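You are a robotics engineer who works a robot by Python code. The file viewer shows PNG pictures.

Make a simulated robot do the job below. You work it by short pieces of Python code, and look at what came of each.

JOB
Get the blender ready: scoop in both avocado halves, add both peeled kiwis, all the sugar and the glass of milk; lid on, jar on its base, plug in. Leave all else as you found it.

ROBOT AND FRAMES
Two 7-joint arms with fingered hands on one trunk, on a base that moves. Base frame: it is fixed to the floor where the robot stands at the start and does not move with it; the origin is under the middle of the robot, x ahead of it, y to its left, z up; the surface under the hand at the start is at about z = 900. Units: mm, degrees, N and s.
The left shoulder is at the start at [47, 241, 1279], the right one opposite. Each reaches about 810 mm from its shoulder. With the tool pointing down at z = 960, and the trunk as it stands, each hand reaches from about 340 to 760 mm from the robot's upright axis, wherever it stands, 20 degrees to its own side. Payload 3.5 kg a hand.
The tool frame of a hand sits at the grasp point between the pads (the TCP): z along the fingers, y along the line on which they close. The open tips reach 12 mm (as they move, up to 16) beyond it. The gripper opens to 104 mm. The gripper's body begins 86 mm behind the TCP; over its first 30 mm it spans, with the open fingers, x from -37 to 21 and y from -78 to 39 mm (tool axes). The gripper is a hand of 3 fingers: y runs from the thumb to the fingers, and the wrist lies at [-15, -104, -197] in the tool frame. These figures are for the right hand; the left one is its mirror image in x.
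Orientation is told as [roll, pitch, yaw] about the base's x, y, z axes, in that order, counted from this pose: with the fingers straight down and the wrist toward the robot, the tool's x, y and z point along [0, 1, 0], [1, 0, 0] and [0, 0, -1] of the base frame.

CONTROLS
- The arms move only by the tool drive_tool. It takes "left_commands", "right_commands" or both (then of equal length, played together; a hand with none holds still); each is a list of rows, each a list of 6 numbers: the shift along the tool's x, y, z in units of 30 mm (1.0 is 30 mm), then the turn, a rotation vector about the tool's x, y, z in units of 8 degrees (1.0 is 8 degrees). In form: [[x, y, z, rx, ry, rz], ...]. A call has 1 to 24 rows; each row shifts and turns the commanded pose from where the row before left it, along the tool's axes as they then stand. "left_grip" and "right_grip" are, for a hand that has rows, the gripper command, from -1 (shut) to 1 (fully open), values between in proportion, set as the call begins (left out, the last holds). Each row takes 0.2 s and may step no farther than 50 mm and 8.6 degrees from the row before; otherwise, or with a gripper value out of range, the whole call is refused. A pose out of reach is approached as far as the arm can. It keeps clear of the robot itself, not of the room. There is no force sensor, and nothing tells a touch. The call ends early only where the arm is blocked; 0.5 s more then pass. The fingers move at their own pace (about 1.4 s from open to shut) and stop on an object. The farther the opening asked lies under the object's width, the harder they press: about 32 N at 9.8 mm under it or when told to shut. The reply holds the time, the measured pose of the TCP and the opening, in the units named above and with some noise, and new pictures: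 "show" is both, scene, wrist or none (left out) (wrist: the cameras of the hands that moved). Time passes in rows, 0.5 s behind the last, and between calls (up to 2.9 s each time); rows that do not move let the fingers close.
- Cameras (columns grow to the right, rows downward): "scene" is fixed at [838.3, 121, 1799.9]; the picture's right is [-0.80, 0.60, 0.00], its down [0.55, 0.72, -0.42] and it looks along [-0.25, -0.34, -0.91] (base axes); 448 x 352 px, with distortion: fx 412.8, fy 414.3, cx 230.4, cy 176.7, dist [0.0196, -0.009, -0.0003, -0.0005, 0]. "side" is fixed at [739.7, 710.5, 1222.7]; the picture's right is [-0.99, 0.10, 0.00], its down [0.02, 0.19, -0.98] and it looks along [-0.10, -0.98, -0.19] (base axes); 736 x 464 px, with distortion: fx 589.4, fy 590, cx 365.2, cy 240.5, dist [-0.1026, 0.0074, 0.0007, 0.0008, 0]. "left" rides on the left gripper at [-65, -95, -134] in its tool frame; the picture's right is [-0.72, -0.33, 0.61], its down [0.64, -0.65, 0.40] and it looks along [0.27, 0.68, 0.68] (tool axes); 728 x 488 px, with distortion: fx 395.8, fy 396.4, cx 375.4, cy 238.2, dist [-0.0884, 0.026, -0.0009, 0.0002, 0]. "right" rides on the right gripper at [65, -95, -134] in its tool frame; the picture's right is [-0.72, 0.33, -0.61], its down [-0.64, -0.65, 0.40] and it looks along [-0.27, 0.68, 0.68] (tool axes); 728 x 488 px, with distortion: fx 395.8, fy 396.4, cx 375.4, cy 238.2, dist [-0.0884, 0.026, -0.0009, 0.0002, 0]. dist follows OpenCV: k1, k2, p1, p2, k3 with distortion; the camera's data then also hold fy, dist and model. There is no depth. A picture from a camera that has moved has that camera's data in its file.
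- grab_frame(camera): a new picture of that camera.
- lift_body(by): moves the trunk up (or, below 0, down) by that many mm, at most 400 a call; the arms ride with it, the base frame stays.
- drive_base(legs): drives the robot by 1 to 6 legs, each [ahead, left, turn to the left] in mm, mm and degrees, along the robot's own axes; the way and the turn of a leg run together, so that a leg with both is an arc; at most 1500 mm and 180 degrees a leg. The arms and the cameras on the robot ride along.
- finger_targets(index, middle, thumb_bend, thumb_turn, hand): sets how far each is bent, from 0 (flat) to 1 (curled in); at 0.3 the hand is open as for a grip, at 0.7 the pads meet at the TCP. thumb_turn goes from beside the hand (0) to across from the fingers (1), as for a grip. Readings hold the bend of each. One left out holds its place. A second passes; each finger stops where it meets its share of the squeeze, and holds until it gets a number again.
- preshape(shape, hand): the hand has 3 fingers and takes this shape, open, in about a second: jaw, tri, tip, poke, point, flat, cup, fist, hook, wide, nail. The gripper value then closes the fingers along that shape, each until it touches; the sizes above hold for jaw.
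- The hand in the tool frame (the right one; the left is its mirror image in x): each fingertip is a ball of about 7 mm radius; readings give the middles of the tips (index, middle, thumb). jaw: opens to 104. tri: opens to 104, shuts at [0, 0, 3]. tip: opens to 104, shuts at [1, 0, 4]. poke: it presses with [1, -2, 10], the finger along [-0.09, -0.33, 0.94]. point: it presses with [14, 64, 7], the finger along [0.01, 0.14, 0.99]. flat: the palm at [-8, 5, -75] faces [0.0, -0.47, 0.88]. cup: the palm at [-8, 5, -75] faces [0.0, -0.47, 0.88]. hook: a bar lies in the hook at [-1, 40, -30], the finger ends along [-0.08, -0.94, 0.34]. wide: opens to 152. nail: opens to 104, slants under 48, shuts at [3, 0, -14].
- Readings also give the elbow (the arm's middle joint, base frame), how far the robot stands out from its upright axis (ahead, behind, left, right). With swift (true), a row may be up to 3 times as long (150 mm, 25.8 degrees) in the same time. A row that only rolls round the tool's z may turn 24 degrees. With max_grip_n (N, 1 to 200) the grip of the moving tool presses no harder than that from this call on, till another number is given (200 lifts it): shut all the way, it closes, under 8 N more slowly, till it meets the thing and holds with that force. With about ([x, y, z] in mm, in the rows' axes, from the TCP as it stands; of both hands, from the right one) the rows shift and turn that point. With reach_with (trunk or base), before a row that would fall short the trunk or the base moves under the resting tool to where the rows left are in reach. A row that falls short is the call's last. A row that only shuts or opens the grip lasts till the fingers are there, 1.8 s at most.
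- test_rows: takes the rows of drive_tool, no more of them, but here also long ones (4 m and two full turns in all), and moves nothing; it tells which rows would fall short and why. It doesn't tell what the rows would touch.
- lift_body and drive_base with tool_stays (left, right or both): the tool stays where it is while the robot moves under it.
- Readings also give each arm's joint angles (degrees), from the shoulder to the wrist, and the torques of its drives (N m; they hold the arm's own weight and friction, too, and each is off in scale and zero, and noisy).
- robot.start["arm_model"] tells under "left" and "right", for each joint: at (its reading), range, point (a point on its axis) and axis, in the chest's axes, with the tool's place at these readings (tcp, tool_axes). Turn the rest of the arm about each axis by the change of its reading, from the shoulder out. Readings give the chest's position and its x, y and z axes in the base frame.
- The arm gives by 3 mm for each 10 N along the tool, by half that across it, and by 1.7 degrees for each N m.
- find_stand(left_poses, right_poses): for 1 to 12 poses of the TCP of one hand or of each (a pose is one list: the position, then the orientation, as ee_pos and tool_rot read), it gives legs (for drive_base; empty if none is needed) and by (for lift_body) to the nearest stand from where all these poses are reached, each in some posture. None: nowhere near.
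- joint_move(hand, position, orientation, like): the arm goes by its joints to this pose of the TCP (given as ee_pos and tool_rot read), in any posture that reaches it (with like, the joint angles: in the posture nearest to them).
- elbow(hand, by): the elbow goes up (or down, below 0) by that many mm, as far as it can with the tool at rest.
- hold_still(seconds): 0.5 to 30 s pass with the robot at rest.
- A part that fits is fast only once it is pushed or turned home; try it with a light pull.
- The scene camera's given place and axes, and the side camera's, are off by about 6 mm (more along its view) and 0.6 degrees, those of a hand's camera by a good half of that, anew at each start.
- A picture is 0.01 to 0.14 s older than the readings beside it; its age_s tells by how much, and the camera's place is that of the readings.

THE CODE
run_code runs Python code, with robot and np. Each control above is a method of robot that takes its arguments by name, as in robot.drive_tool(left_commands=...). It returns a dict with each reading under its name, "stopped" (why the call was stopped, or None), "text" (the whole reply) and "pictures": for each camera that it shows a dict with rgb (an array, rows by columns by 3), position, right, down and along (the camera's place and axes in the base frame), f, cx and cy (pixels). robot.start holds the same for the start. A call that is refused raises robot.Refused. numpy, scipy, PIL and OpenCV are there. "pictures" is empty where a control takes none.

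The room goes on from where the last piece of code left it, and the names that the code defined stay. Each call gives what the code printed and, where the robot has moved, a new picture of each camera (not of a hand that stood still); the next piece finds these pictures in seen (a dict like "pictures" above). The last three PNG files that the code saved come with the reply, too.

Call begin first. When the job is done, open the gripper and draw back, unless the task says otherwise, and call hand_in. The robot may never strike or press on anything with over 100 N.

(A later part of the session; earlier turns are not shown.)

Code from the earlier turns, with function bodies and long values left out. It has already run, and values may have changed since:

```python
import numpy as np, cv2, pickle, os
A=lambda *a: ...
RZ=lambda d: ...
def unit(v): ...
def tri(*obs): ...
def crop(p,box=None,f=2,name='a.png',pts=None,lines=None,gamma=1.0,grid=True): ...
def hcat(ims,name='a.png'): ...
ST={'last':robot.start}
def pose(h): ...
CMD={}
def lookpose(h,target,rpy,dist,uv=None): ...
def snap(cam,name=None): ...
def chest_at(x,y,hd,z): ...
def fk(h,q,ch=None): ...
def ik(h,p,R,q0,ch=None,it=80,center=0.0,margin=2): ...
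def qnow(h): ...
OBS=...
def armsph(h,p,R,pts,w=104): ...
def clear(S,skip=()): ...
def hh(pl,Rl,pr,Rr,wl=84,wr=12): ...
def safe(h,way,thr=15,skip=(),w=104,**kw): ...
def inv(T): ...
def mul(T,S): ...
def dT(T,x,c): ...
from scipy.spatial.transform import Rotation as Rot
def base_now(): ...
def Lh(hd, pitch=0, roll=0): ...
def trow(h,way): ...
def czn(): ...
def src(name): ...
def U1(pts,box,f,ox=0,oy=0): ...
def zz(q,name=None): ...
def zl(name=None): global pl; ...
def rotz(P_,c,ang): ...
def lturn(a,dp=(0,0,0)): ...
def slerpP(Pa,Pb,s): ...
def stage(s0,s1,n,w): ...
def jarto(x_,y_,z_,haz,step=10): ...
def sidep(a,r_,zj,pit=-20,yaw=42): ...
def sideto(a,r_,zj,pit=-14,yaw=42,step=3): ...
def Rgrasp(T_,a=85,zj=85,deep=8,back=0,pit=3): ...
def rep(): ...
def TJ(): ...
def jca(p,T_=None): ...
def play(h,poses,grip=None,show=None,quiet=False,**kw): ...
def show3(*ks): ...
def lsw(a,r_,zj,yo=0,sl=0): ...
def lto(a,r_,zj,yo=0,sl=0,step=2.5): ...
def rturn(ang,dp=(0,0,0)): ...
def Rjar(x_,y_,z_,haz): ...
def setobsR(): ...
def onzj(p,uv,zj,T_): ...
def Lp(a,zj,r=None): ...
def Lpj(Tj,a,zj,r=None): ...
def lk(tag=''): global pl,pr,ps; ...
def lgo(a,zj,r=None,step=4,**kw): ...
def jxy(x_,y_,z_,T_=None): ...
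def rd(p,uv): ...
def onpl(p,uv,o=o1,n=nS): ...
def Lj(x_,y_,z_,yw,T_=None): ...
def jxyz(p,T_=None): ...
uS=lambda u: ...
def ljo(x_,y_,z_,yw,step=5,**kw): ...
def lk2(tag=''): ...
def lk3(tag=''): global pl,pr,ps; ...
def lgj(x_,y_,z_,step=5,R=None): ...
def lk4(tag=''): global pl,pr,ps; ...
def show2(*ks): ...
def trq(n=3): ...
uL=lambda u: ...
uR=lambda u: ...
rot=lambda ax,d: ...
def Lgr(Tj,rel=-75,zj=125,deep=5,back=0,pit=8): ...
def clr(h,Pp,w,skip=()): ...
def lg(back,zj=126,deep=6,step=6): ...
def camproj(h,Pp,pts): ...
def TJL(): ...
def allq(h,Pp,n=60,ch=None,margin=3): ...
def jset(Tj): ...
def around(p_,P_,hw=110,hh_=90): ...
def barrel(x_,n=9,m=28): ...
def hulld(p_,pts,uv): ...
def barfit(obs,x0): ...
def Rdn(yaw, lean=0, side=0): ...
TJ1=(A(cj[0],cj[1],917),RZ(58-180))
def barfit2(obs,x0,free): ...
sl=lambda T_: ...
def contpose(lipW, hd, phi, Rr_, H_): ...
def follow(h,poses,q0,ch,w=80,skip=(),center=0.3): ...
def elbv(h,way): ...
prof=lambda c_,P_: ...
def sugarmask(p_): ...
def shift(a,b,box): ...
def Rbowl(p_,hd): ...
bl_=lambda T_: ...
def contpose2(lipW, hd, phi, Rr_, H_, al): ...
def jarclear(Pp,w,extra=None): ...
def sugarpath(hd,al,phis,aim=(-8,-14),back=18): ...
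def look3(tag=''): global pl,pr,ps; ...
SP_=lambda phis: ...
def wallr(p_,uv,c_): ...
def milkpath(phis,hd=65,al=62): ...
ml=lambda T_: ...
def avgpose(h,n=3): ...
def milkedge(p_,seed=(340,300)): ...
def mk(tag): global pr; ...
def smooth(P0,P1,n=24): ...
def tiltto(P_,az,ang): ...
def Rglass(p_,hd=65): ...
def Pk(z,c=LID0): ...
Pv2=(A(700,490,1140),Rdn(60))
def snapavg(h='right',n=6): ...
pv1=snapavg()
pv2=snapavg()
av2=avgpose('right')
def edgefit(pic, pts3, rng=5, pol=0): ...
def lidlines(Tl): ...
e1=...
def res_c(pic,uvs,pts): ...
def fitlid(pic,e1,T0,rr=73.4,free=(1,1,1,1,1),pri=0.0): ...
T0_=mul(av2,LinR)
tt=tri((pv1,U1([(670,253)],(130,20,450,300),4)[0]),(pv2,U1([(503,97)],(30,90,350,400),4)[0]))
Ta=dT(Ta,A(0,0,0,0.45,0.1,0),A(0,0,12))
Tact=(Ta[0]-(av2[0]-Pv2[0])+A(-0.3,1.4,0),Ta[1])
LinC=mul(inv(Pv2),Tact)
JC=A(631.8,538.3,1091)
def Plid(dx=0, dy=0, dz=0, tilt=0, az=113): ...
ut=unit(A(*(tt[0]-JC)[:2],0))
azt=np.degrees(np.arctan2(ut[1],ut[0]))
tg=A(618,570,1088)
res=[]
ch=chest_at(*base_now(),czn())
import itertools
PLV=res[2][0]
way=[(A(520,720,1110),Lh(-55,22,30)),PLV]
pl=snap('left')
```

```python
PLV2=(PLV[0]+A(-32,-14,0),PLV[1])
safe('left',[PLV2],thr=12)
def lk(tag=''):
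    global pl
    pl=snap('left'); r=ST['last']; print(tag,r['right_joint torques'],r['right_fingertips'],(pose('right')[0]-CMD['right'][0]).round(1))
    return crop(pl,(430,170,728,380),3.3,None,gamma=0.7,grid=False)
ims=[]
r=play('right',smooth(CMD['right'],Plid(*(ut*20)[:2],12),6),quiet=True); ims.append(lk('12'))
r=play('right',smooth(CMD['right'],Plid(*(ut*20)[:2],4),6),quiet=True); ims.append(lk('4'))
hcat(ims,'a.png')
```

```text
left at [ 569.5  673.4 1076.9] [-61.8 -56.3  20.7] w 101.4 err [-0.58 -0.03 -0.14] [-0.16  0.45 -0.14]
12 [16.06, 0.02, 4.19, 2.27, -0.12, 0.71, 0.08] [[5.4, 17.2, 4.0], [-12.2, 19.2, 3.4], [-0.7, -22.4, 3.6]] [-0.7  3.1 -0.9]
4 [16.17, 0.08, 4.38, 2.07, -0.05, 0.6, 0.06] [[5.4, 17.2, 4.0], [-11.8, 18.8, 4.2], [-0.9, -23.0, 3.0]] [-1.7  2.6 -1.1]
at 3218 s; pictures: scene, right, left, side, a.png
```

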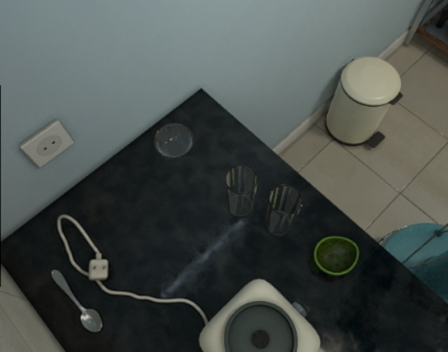

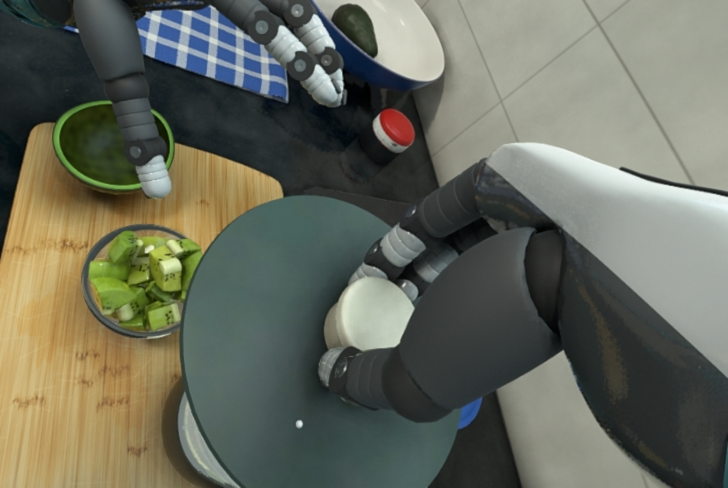

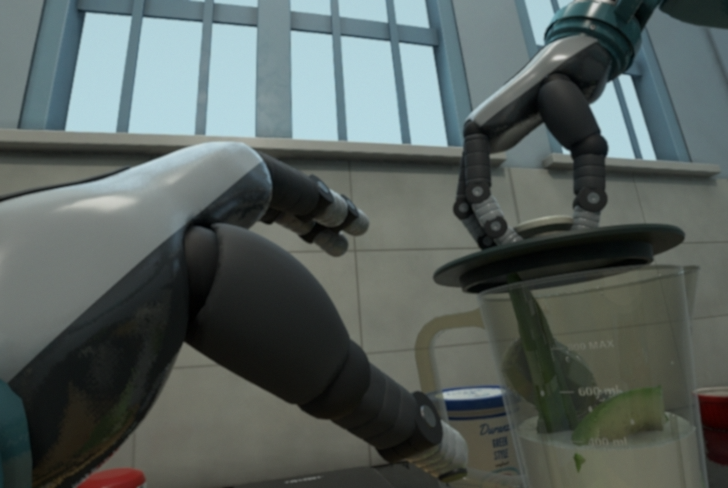

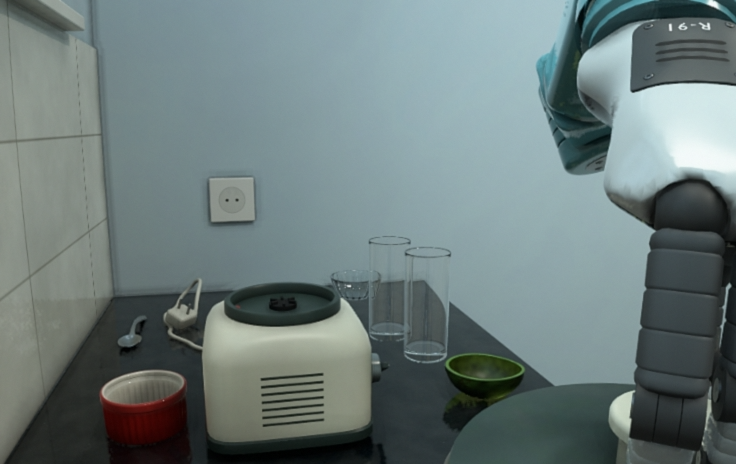

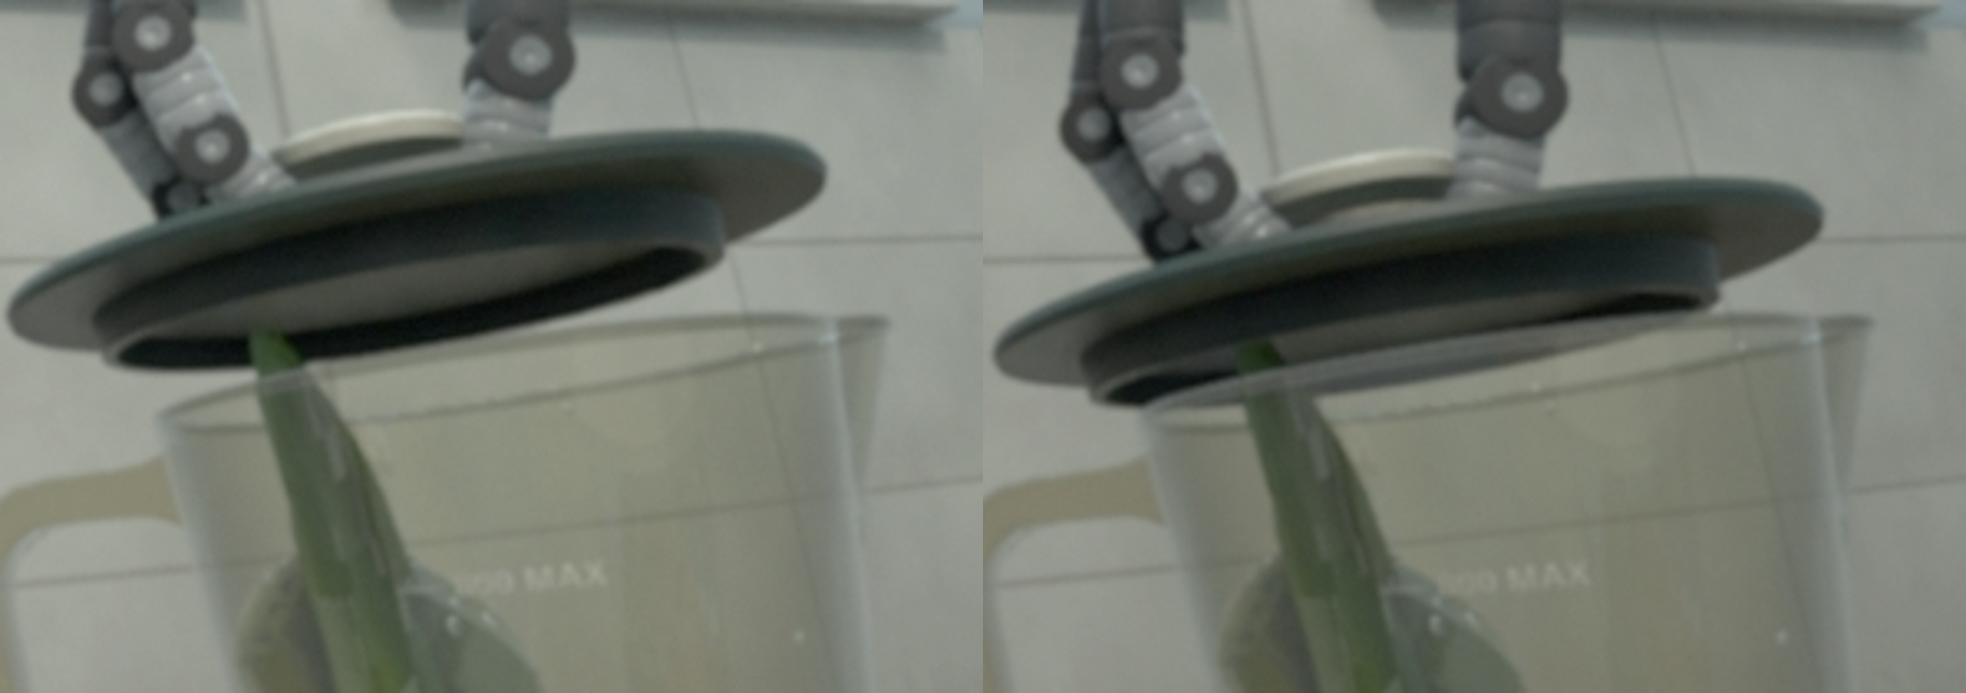

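```python
ims=[]
r=play('right',smooth(CMD['right'],Plid(*(ut*20)[:2],2.2),3),quiet=True); ims.append(lk('2'))
r=play('right',smooth(CMD['right'],Plid(*(ut*8)[:2],2.2),8),quiet=True); ims.append(lk('2 in 8'))
hcat(ims,'a.png')
crop(pl,(450,220,710,330),7,'b.png',gamma=0.7)
```

```text
2 [15.84, -0.07, 4.12, 2.26, -0.11, 0.56, 0.09] [[5.4, 17.2, 4.0], [-11.0, 19.8, 3.8], [-0.9, -23.0, 3.0]] [-0.3  2.9 -1.3]
2 in 8 [15.0, 0.36, 4.52, 1.82, 0.01, 0.65, 0.03] [[5.4, 17.2, 4.0], [-11.0, 19.8, 3.8], [-0.9, -23.0, 3.0]] [-2.1  3.1 -0.8]
at 3224 s; pictures: scene, right, side, a.png, b.png
```

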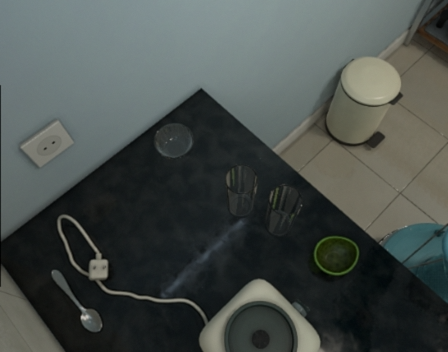

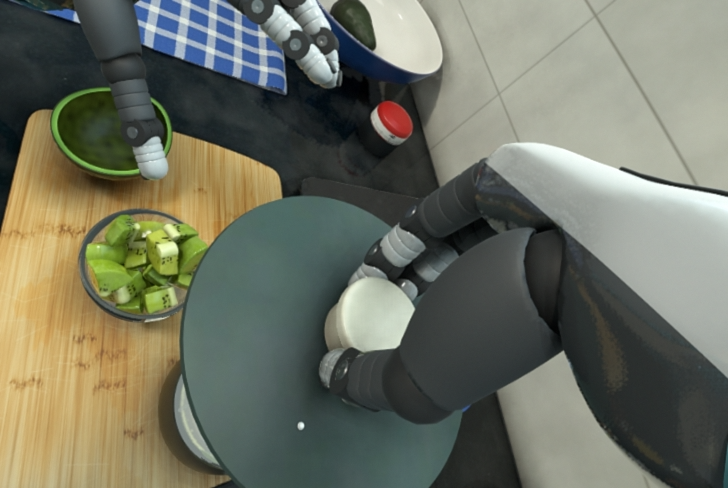

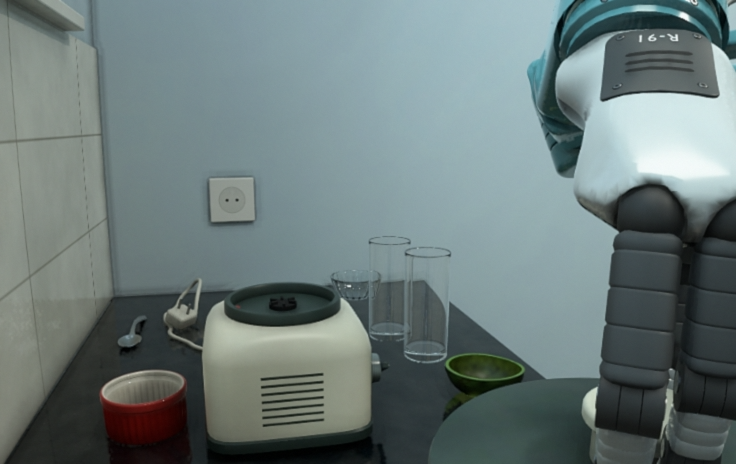

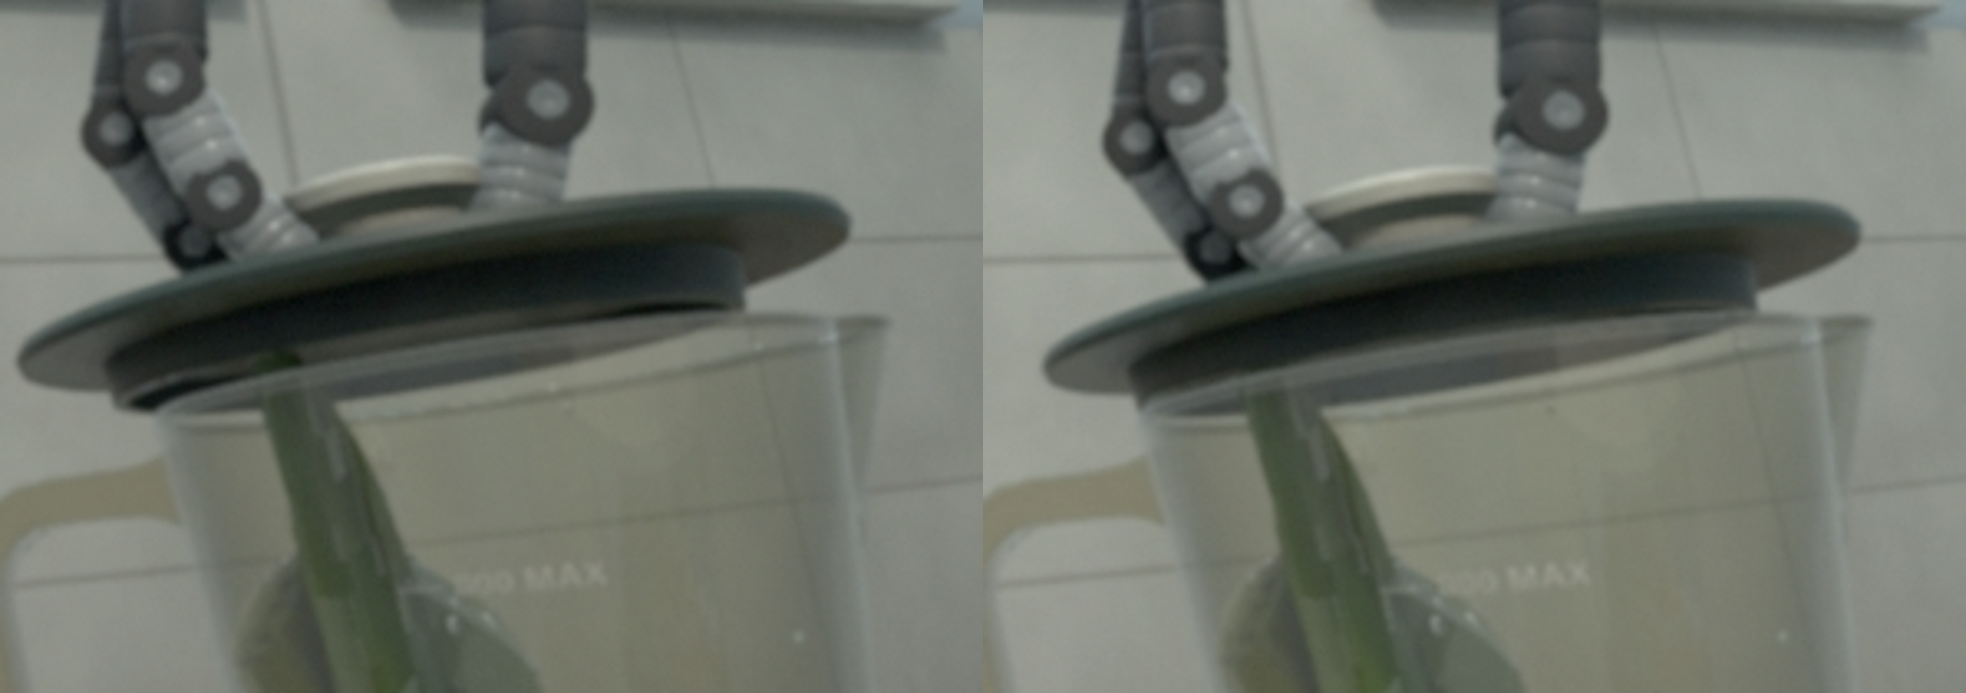

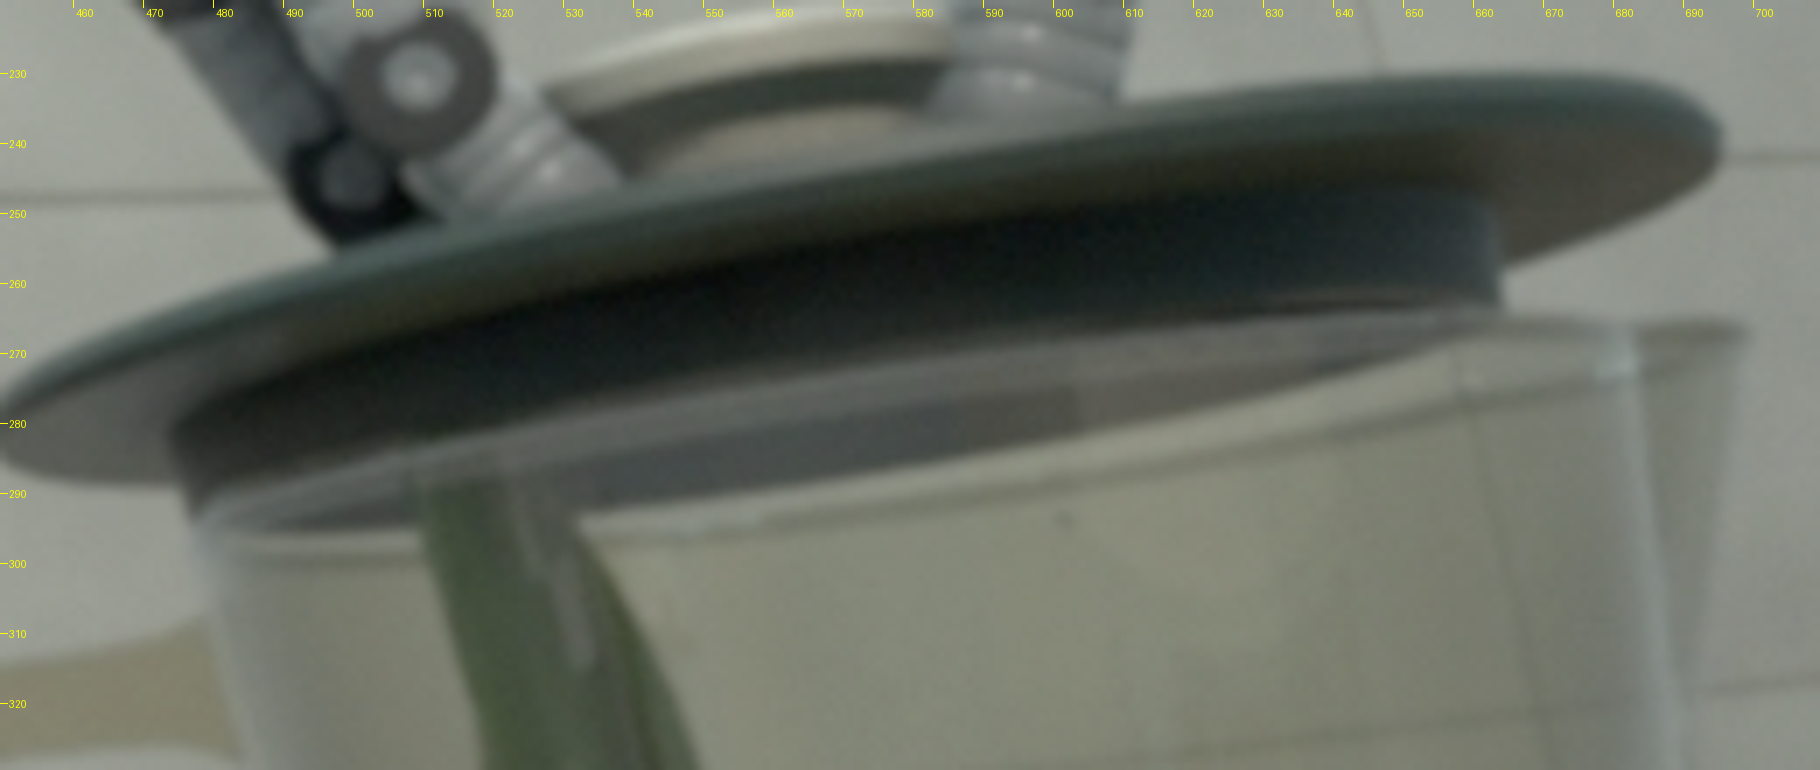

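```python
ims=[]
r=play('right',smooth(CMD['right'],Plid(0,0,1.8),6),quiet=True); ims.append(lk('0')); plc=pl
r=play('right',smooth(CMD['right'],Plid(*(ut*-6)[:2],1.8),6),quiet=True); ims.append(lk('-6'))
hcat(ims,'a.png')
crop(plc,(450,220,710,330),7,'b.png',gamma=0.7)
crop(pl,(450,220,710,330),7,'c.png',gamma=0.7)
```

```text
0 [15.79, -0.22, 4.45, 1.69, -0.17, 0.57, 0.05] [[5.4, 17.2, 4.0], [-11.8, 18.9, 4.7], [-0.9, -23.0, 3.0]] [ 0.2  2.7 -1.3]
-6 [16.77, -0.04, 4.16, 2.22, -0.06, 0.55, 0.0] [[5.4, 17.2, 4.0], [-11.8, 18.9, 4.7], [-0.9, -23.0, 3.0]] [-1.8  2.  -1.1]
at 3230 s; pictures: scene, right, side, a.png, b.png, c.png
```

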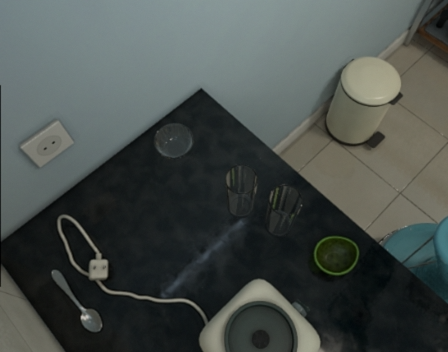

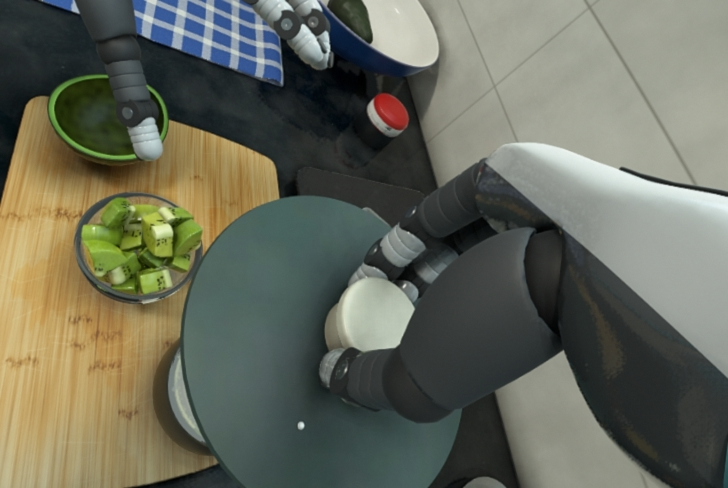

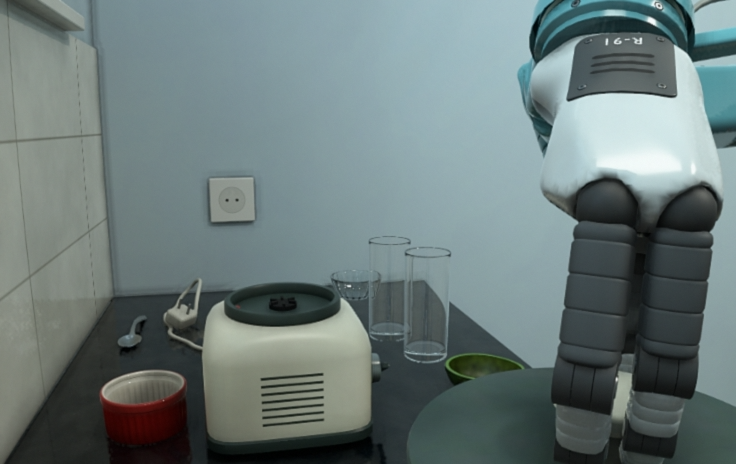

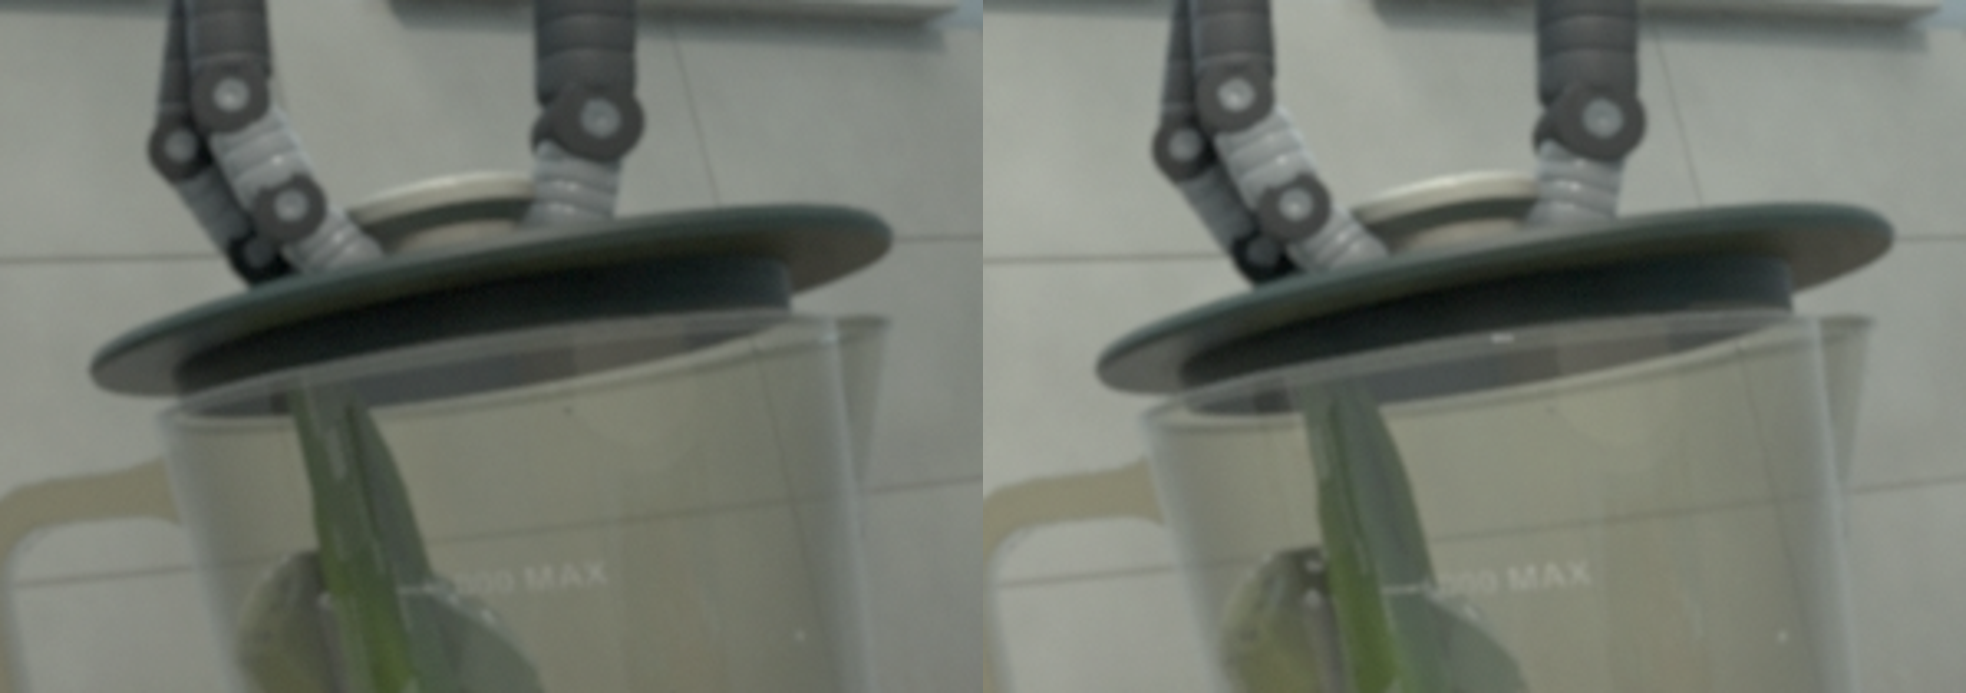

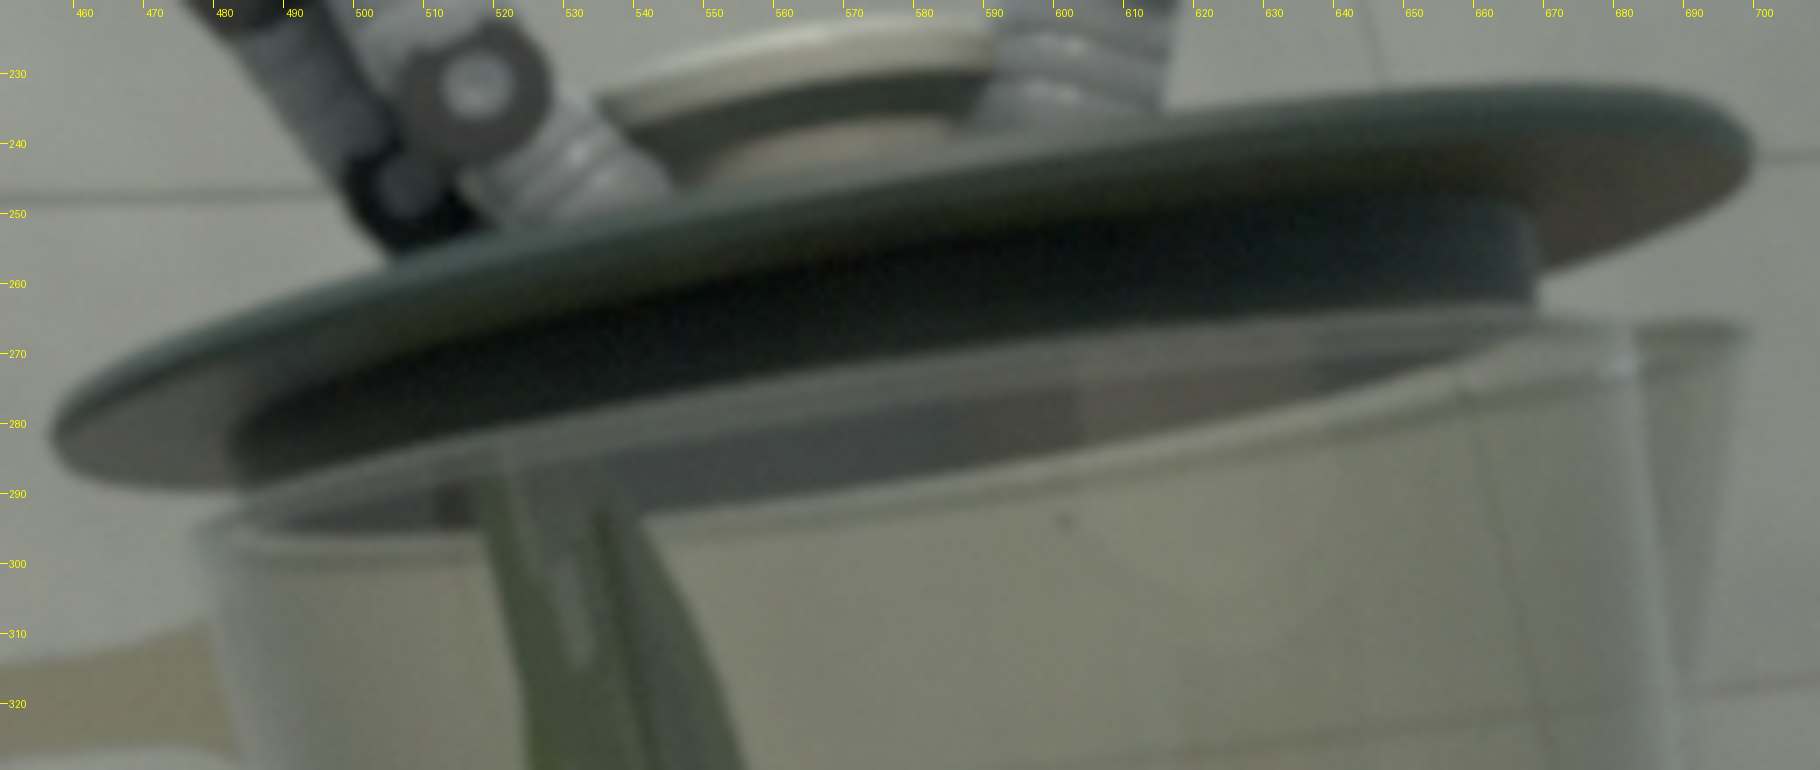

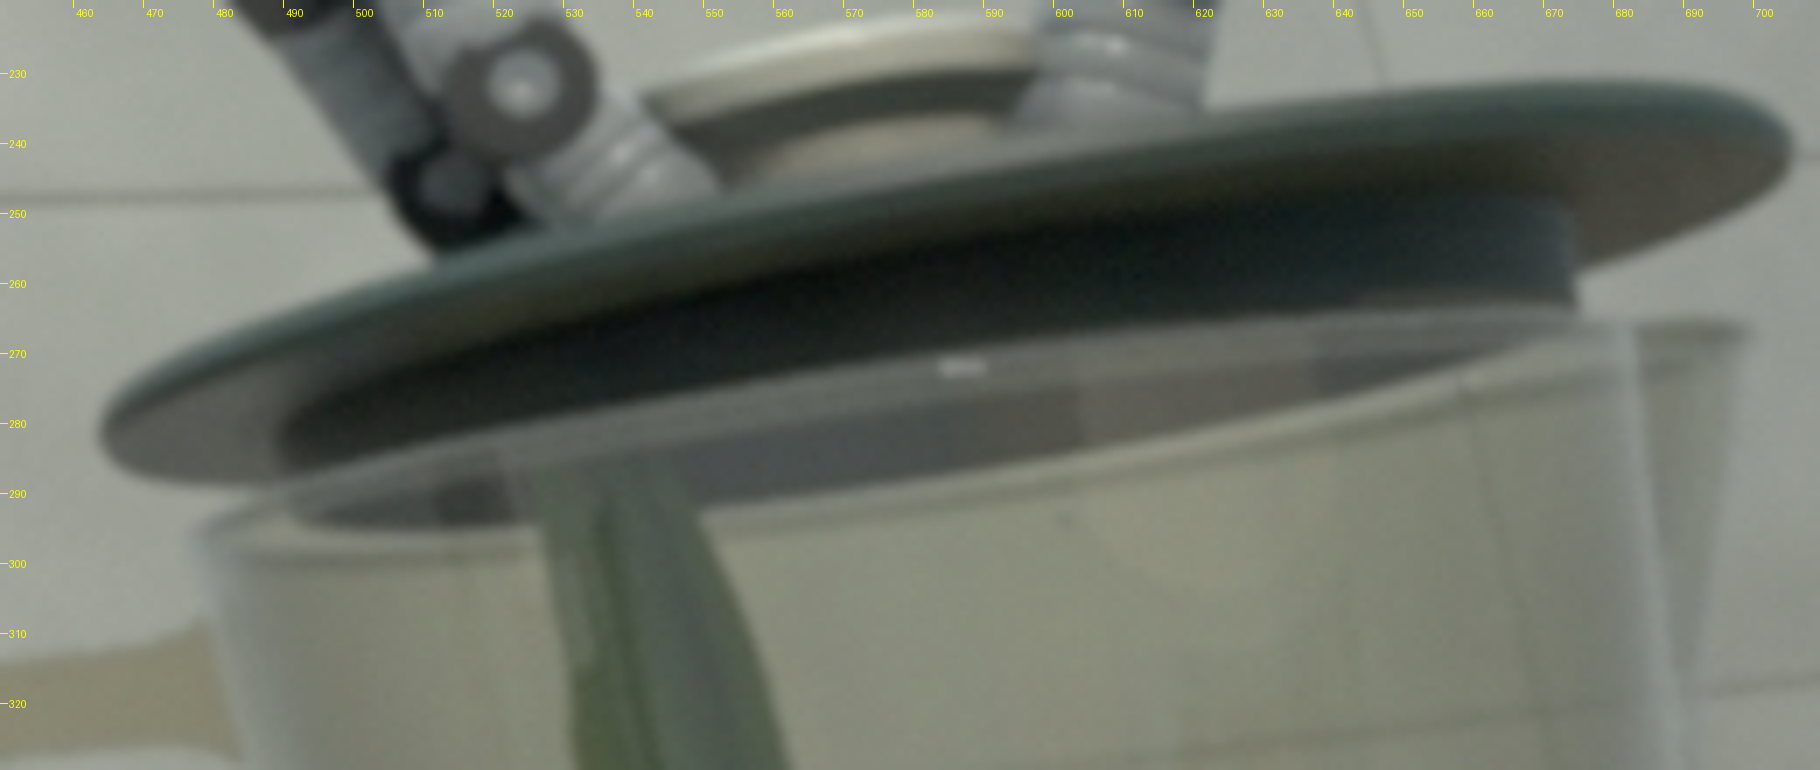

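```python
ims=[]
r=play('right',smooth(CMD['right'],Plid(0.6,-2.2,1.6),4),quiet=True); lk('c')
for dz in (-1,-4,-6.5):
    r=play('right',smooth(CMD['right'],Plid(0.6,-2.2,dz),3),quiet=True); ims.append(lk(str(dz)))
hcat(ims[1:],'a.png')
crop(pl,(450,220,710,350),7,'c.png',gamma=0.7)
```

```text
c [16.4, -0.7, 4.52, 1.98, -0.05, 0.73, -0.02] [[5.4, 17.2, 4.0], [-9.4, 19.0, 4.4], [-0.9, -23.0, 3.0]] [-1.   2.8 -0.8]
-1 [15.41, -0.47, 4.23, 2.31, -0.12, 0.61, 0.1] [[5.4, 17.2, 4.0], [-9.4, 19.0, 4.4], [-0.9, -23.0, 3.0]] [-1.8  3.5 -2.2]
-4 [15.97, 0.24, 4.29, 1.93, -0.15, 0.65, -0.03] [[5.4, 17.2, 4.0], [-10.9, 19.4, 3.9], [-0.9, -23.0, 3.0]] [ 1.1  3.3 -0.7]
-6.5 [15.07, 0.14, 3.94, 1.87, -0.12, 0.5, 0.04] [[5.4, 17.2, 4.0], [-10.9, 19.4, 3.9], [1.0, -23.0, 2.9]] [-2.1  0.5 -0.5]
at 3237 s; pictures: scene, right, side, a.png, c.png
```

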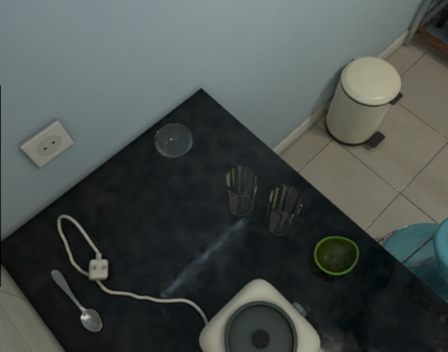

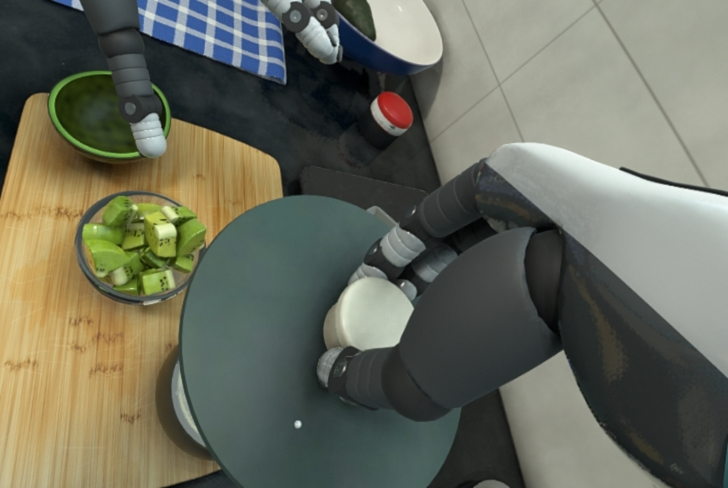

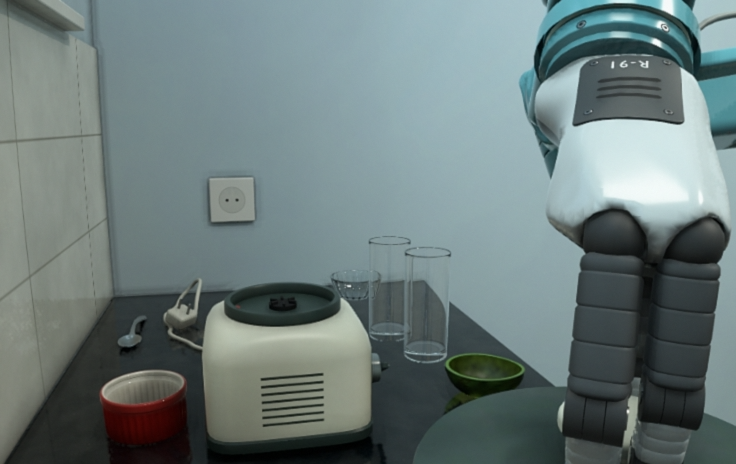

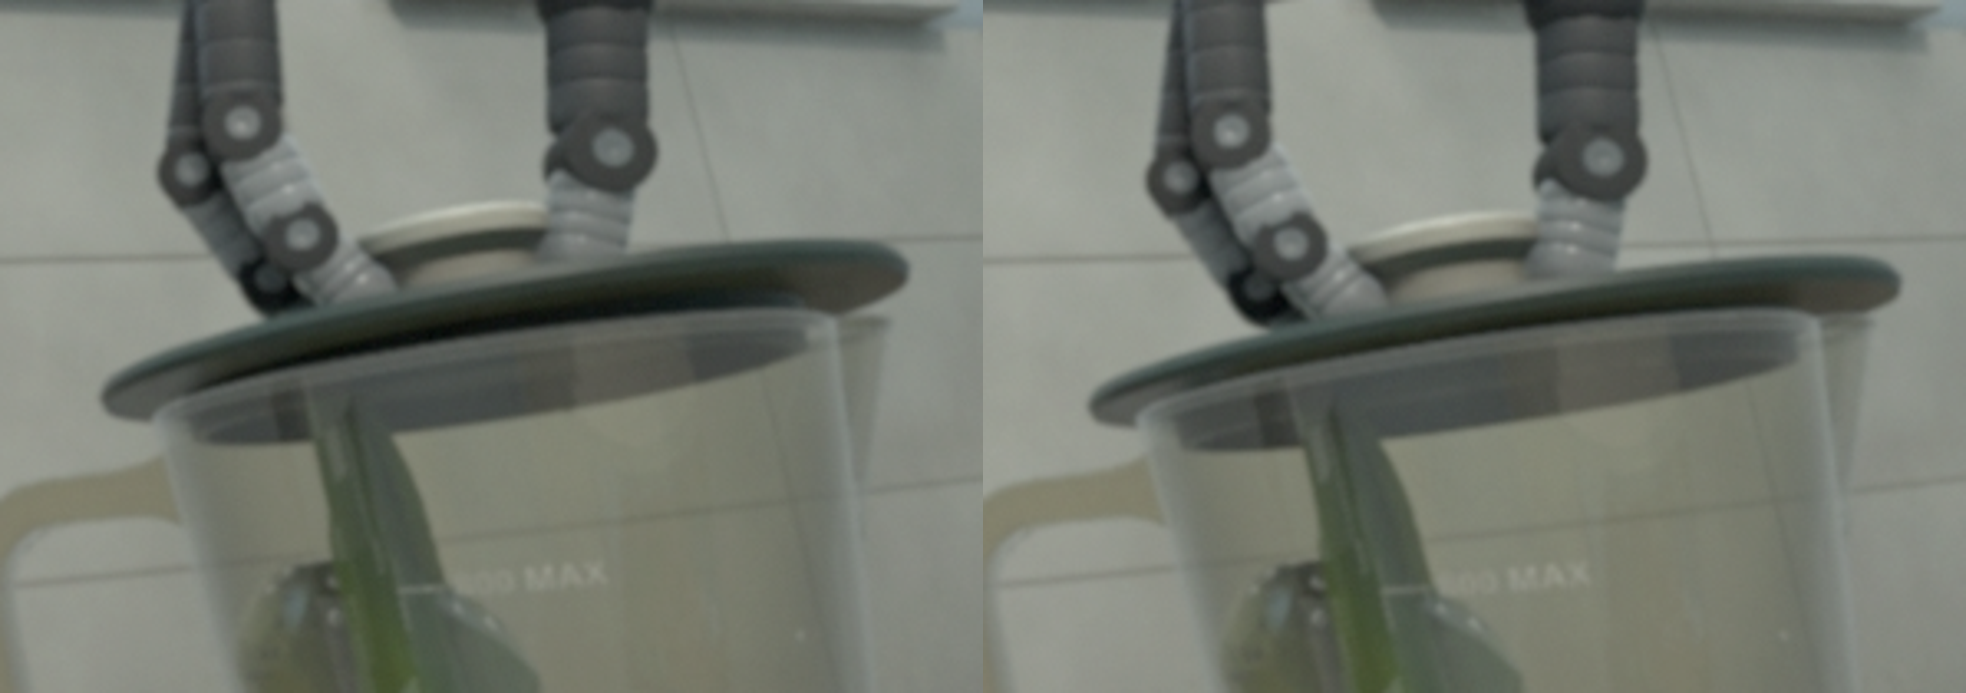

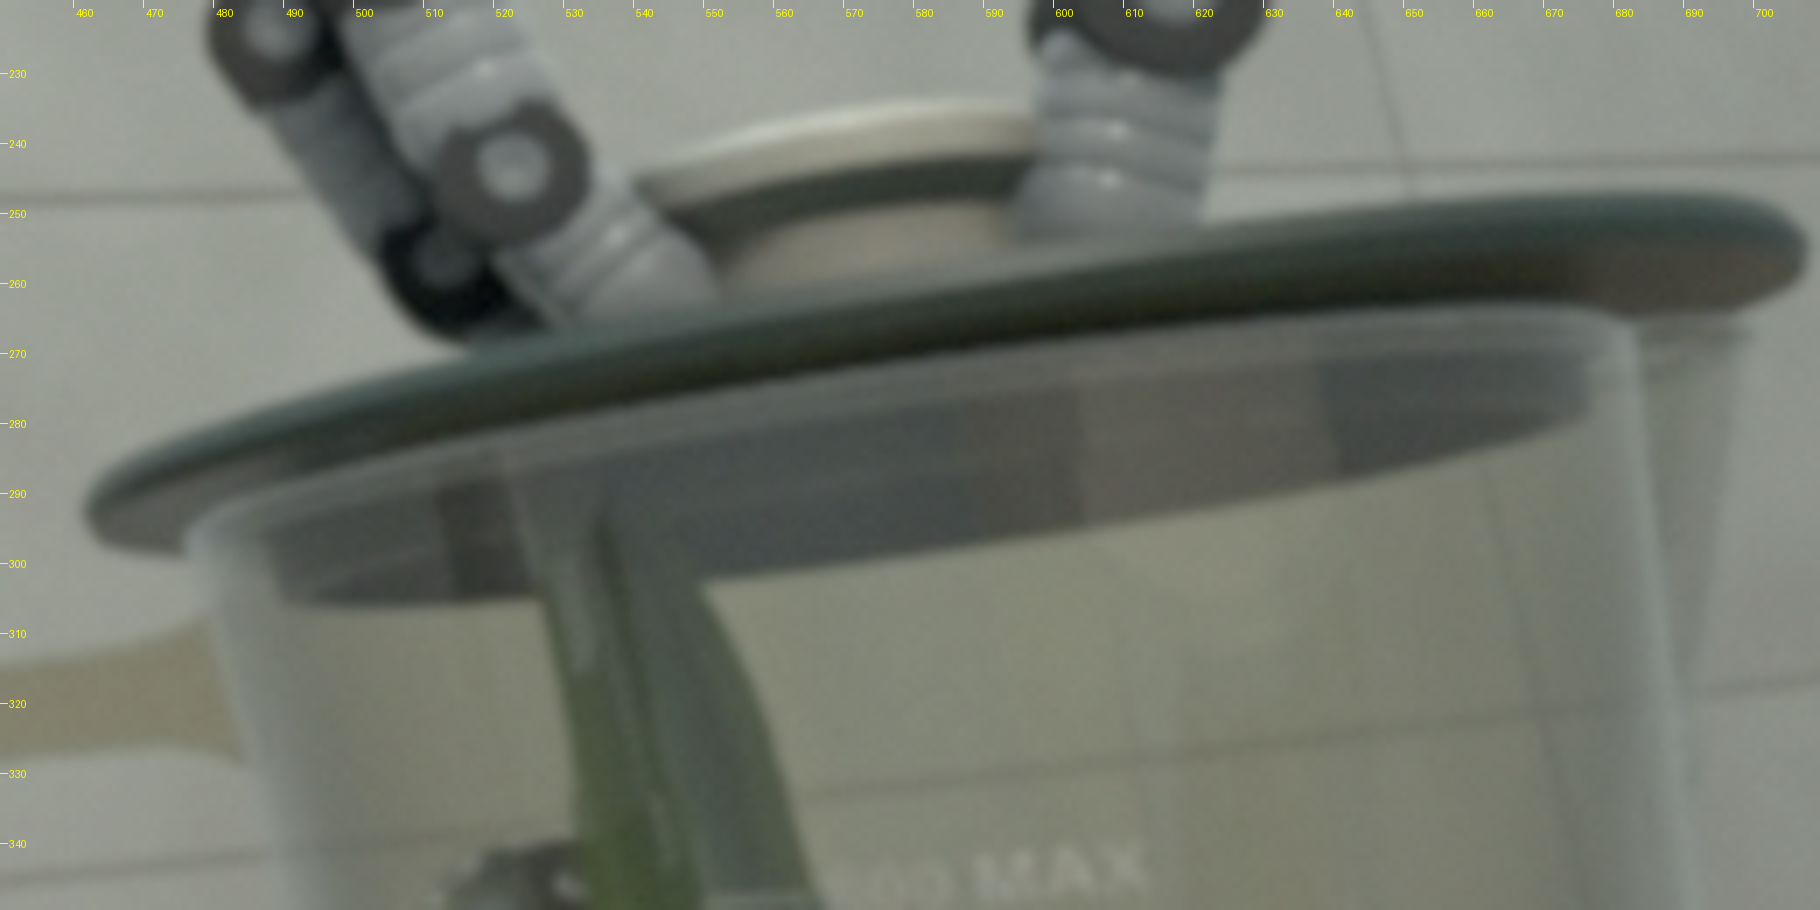

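```python
ims=[]
for dz in (-8,-9.5,-11,-13):
    r=play('right',smooth(CMD['right'],Plid(1.2,-1.3,dz),3),quiet=True); ims.append(lk(str(dz)))
hcat([ims[0],ims[2]],'a.png')
crop(pl,(450,220,710,350),7,'c.png',gamma=0.7)
```

```text
-8 [14.4, -0.9, 3.65, 1.48, -0.15, 0.52, 0.03] [[5.4, 17.2, 4.0], [-10.9, 19.4, 3.9], [1.0, -23.0, 2.9]] [-0.8  1.8  0.6]
-9.5 [13.99, -0.49, 3.16, 1.23, -0.1, 0.4, -0.05] [[6.2, 16.4, 4.2], [-11.9, 18.9, 3.3], [0.0, -24.5, 2.8]] [-1.1  2.3  1.6]
-11 [12.15, 0.06, 2.18, 0.74, -0.14, -0.26, -0.16] [[6.3, 17.0, 3.8], [-11.9, 18.9, 3.3], [-0.1, -23.0, 3.4]] [-1.2  2.1  3.1]
-13 [9.68, 0.82, 1.46, 0.71, 0.02, -0.32, -0.2] [[6.3, 17.0, 3.8], [-11.9, 18.9, 3.3], [-0.1, -23.0, 3.4]] [-1.8  2.4  5.3]
at 3244 s; pictures: scene, side, a.png, c.png
```

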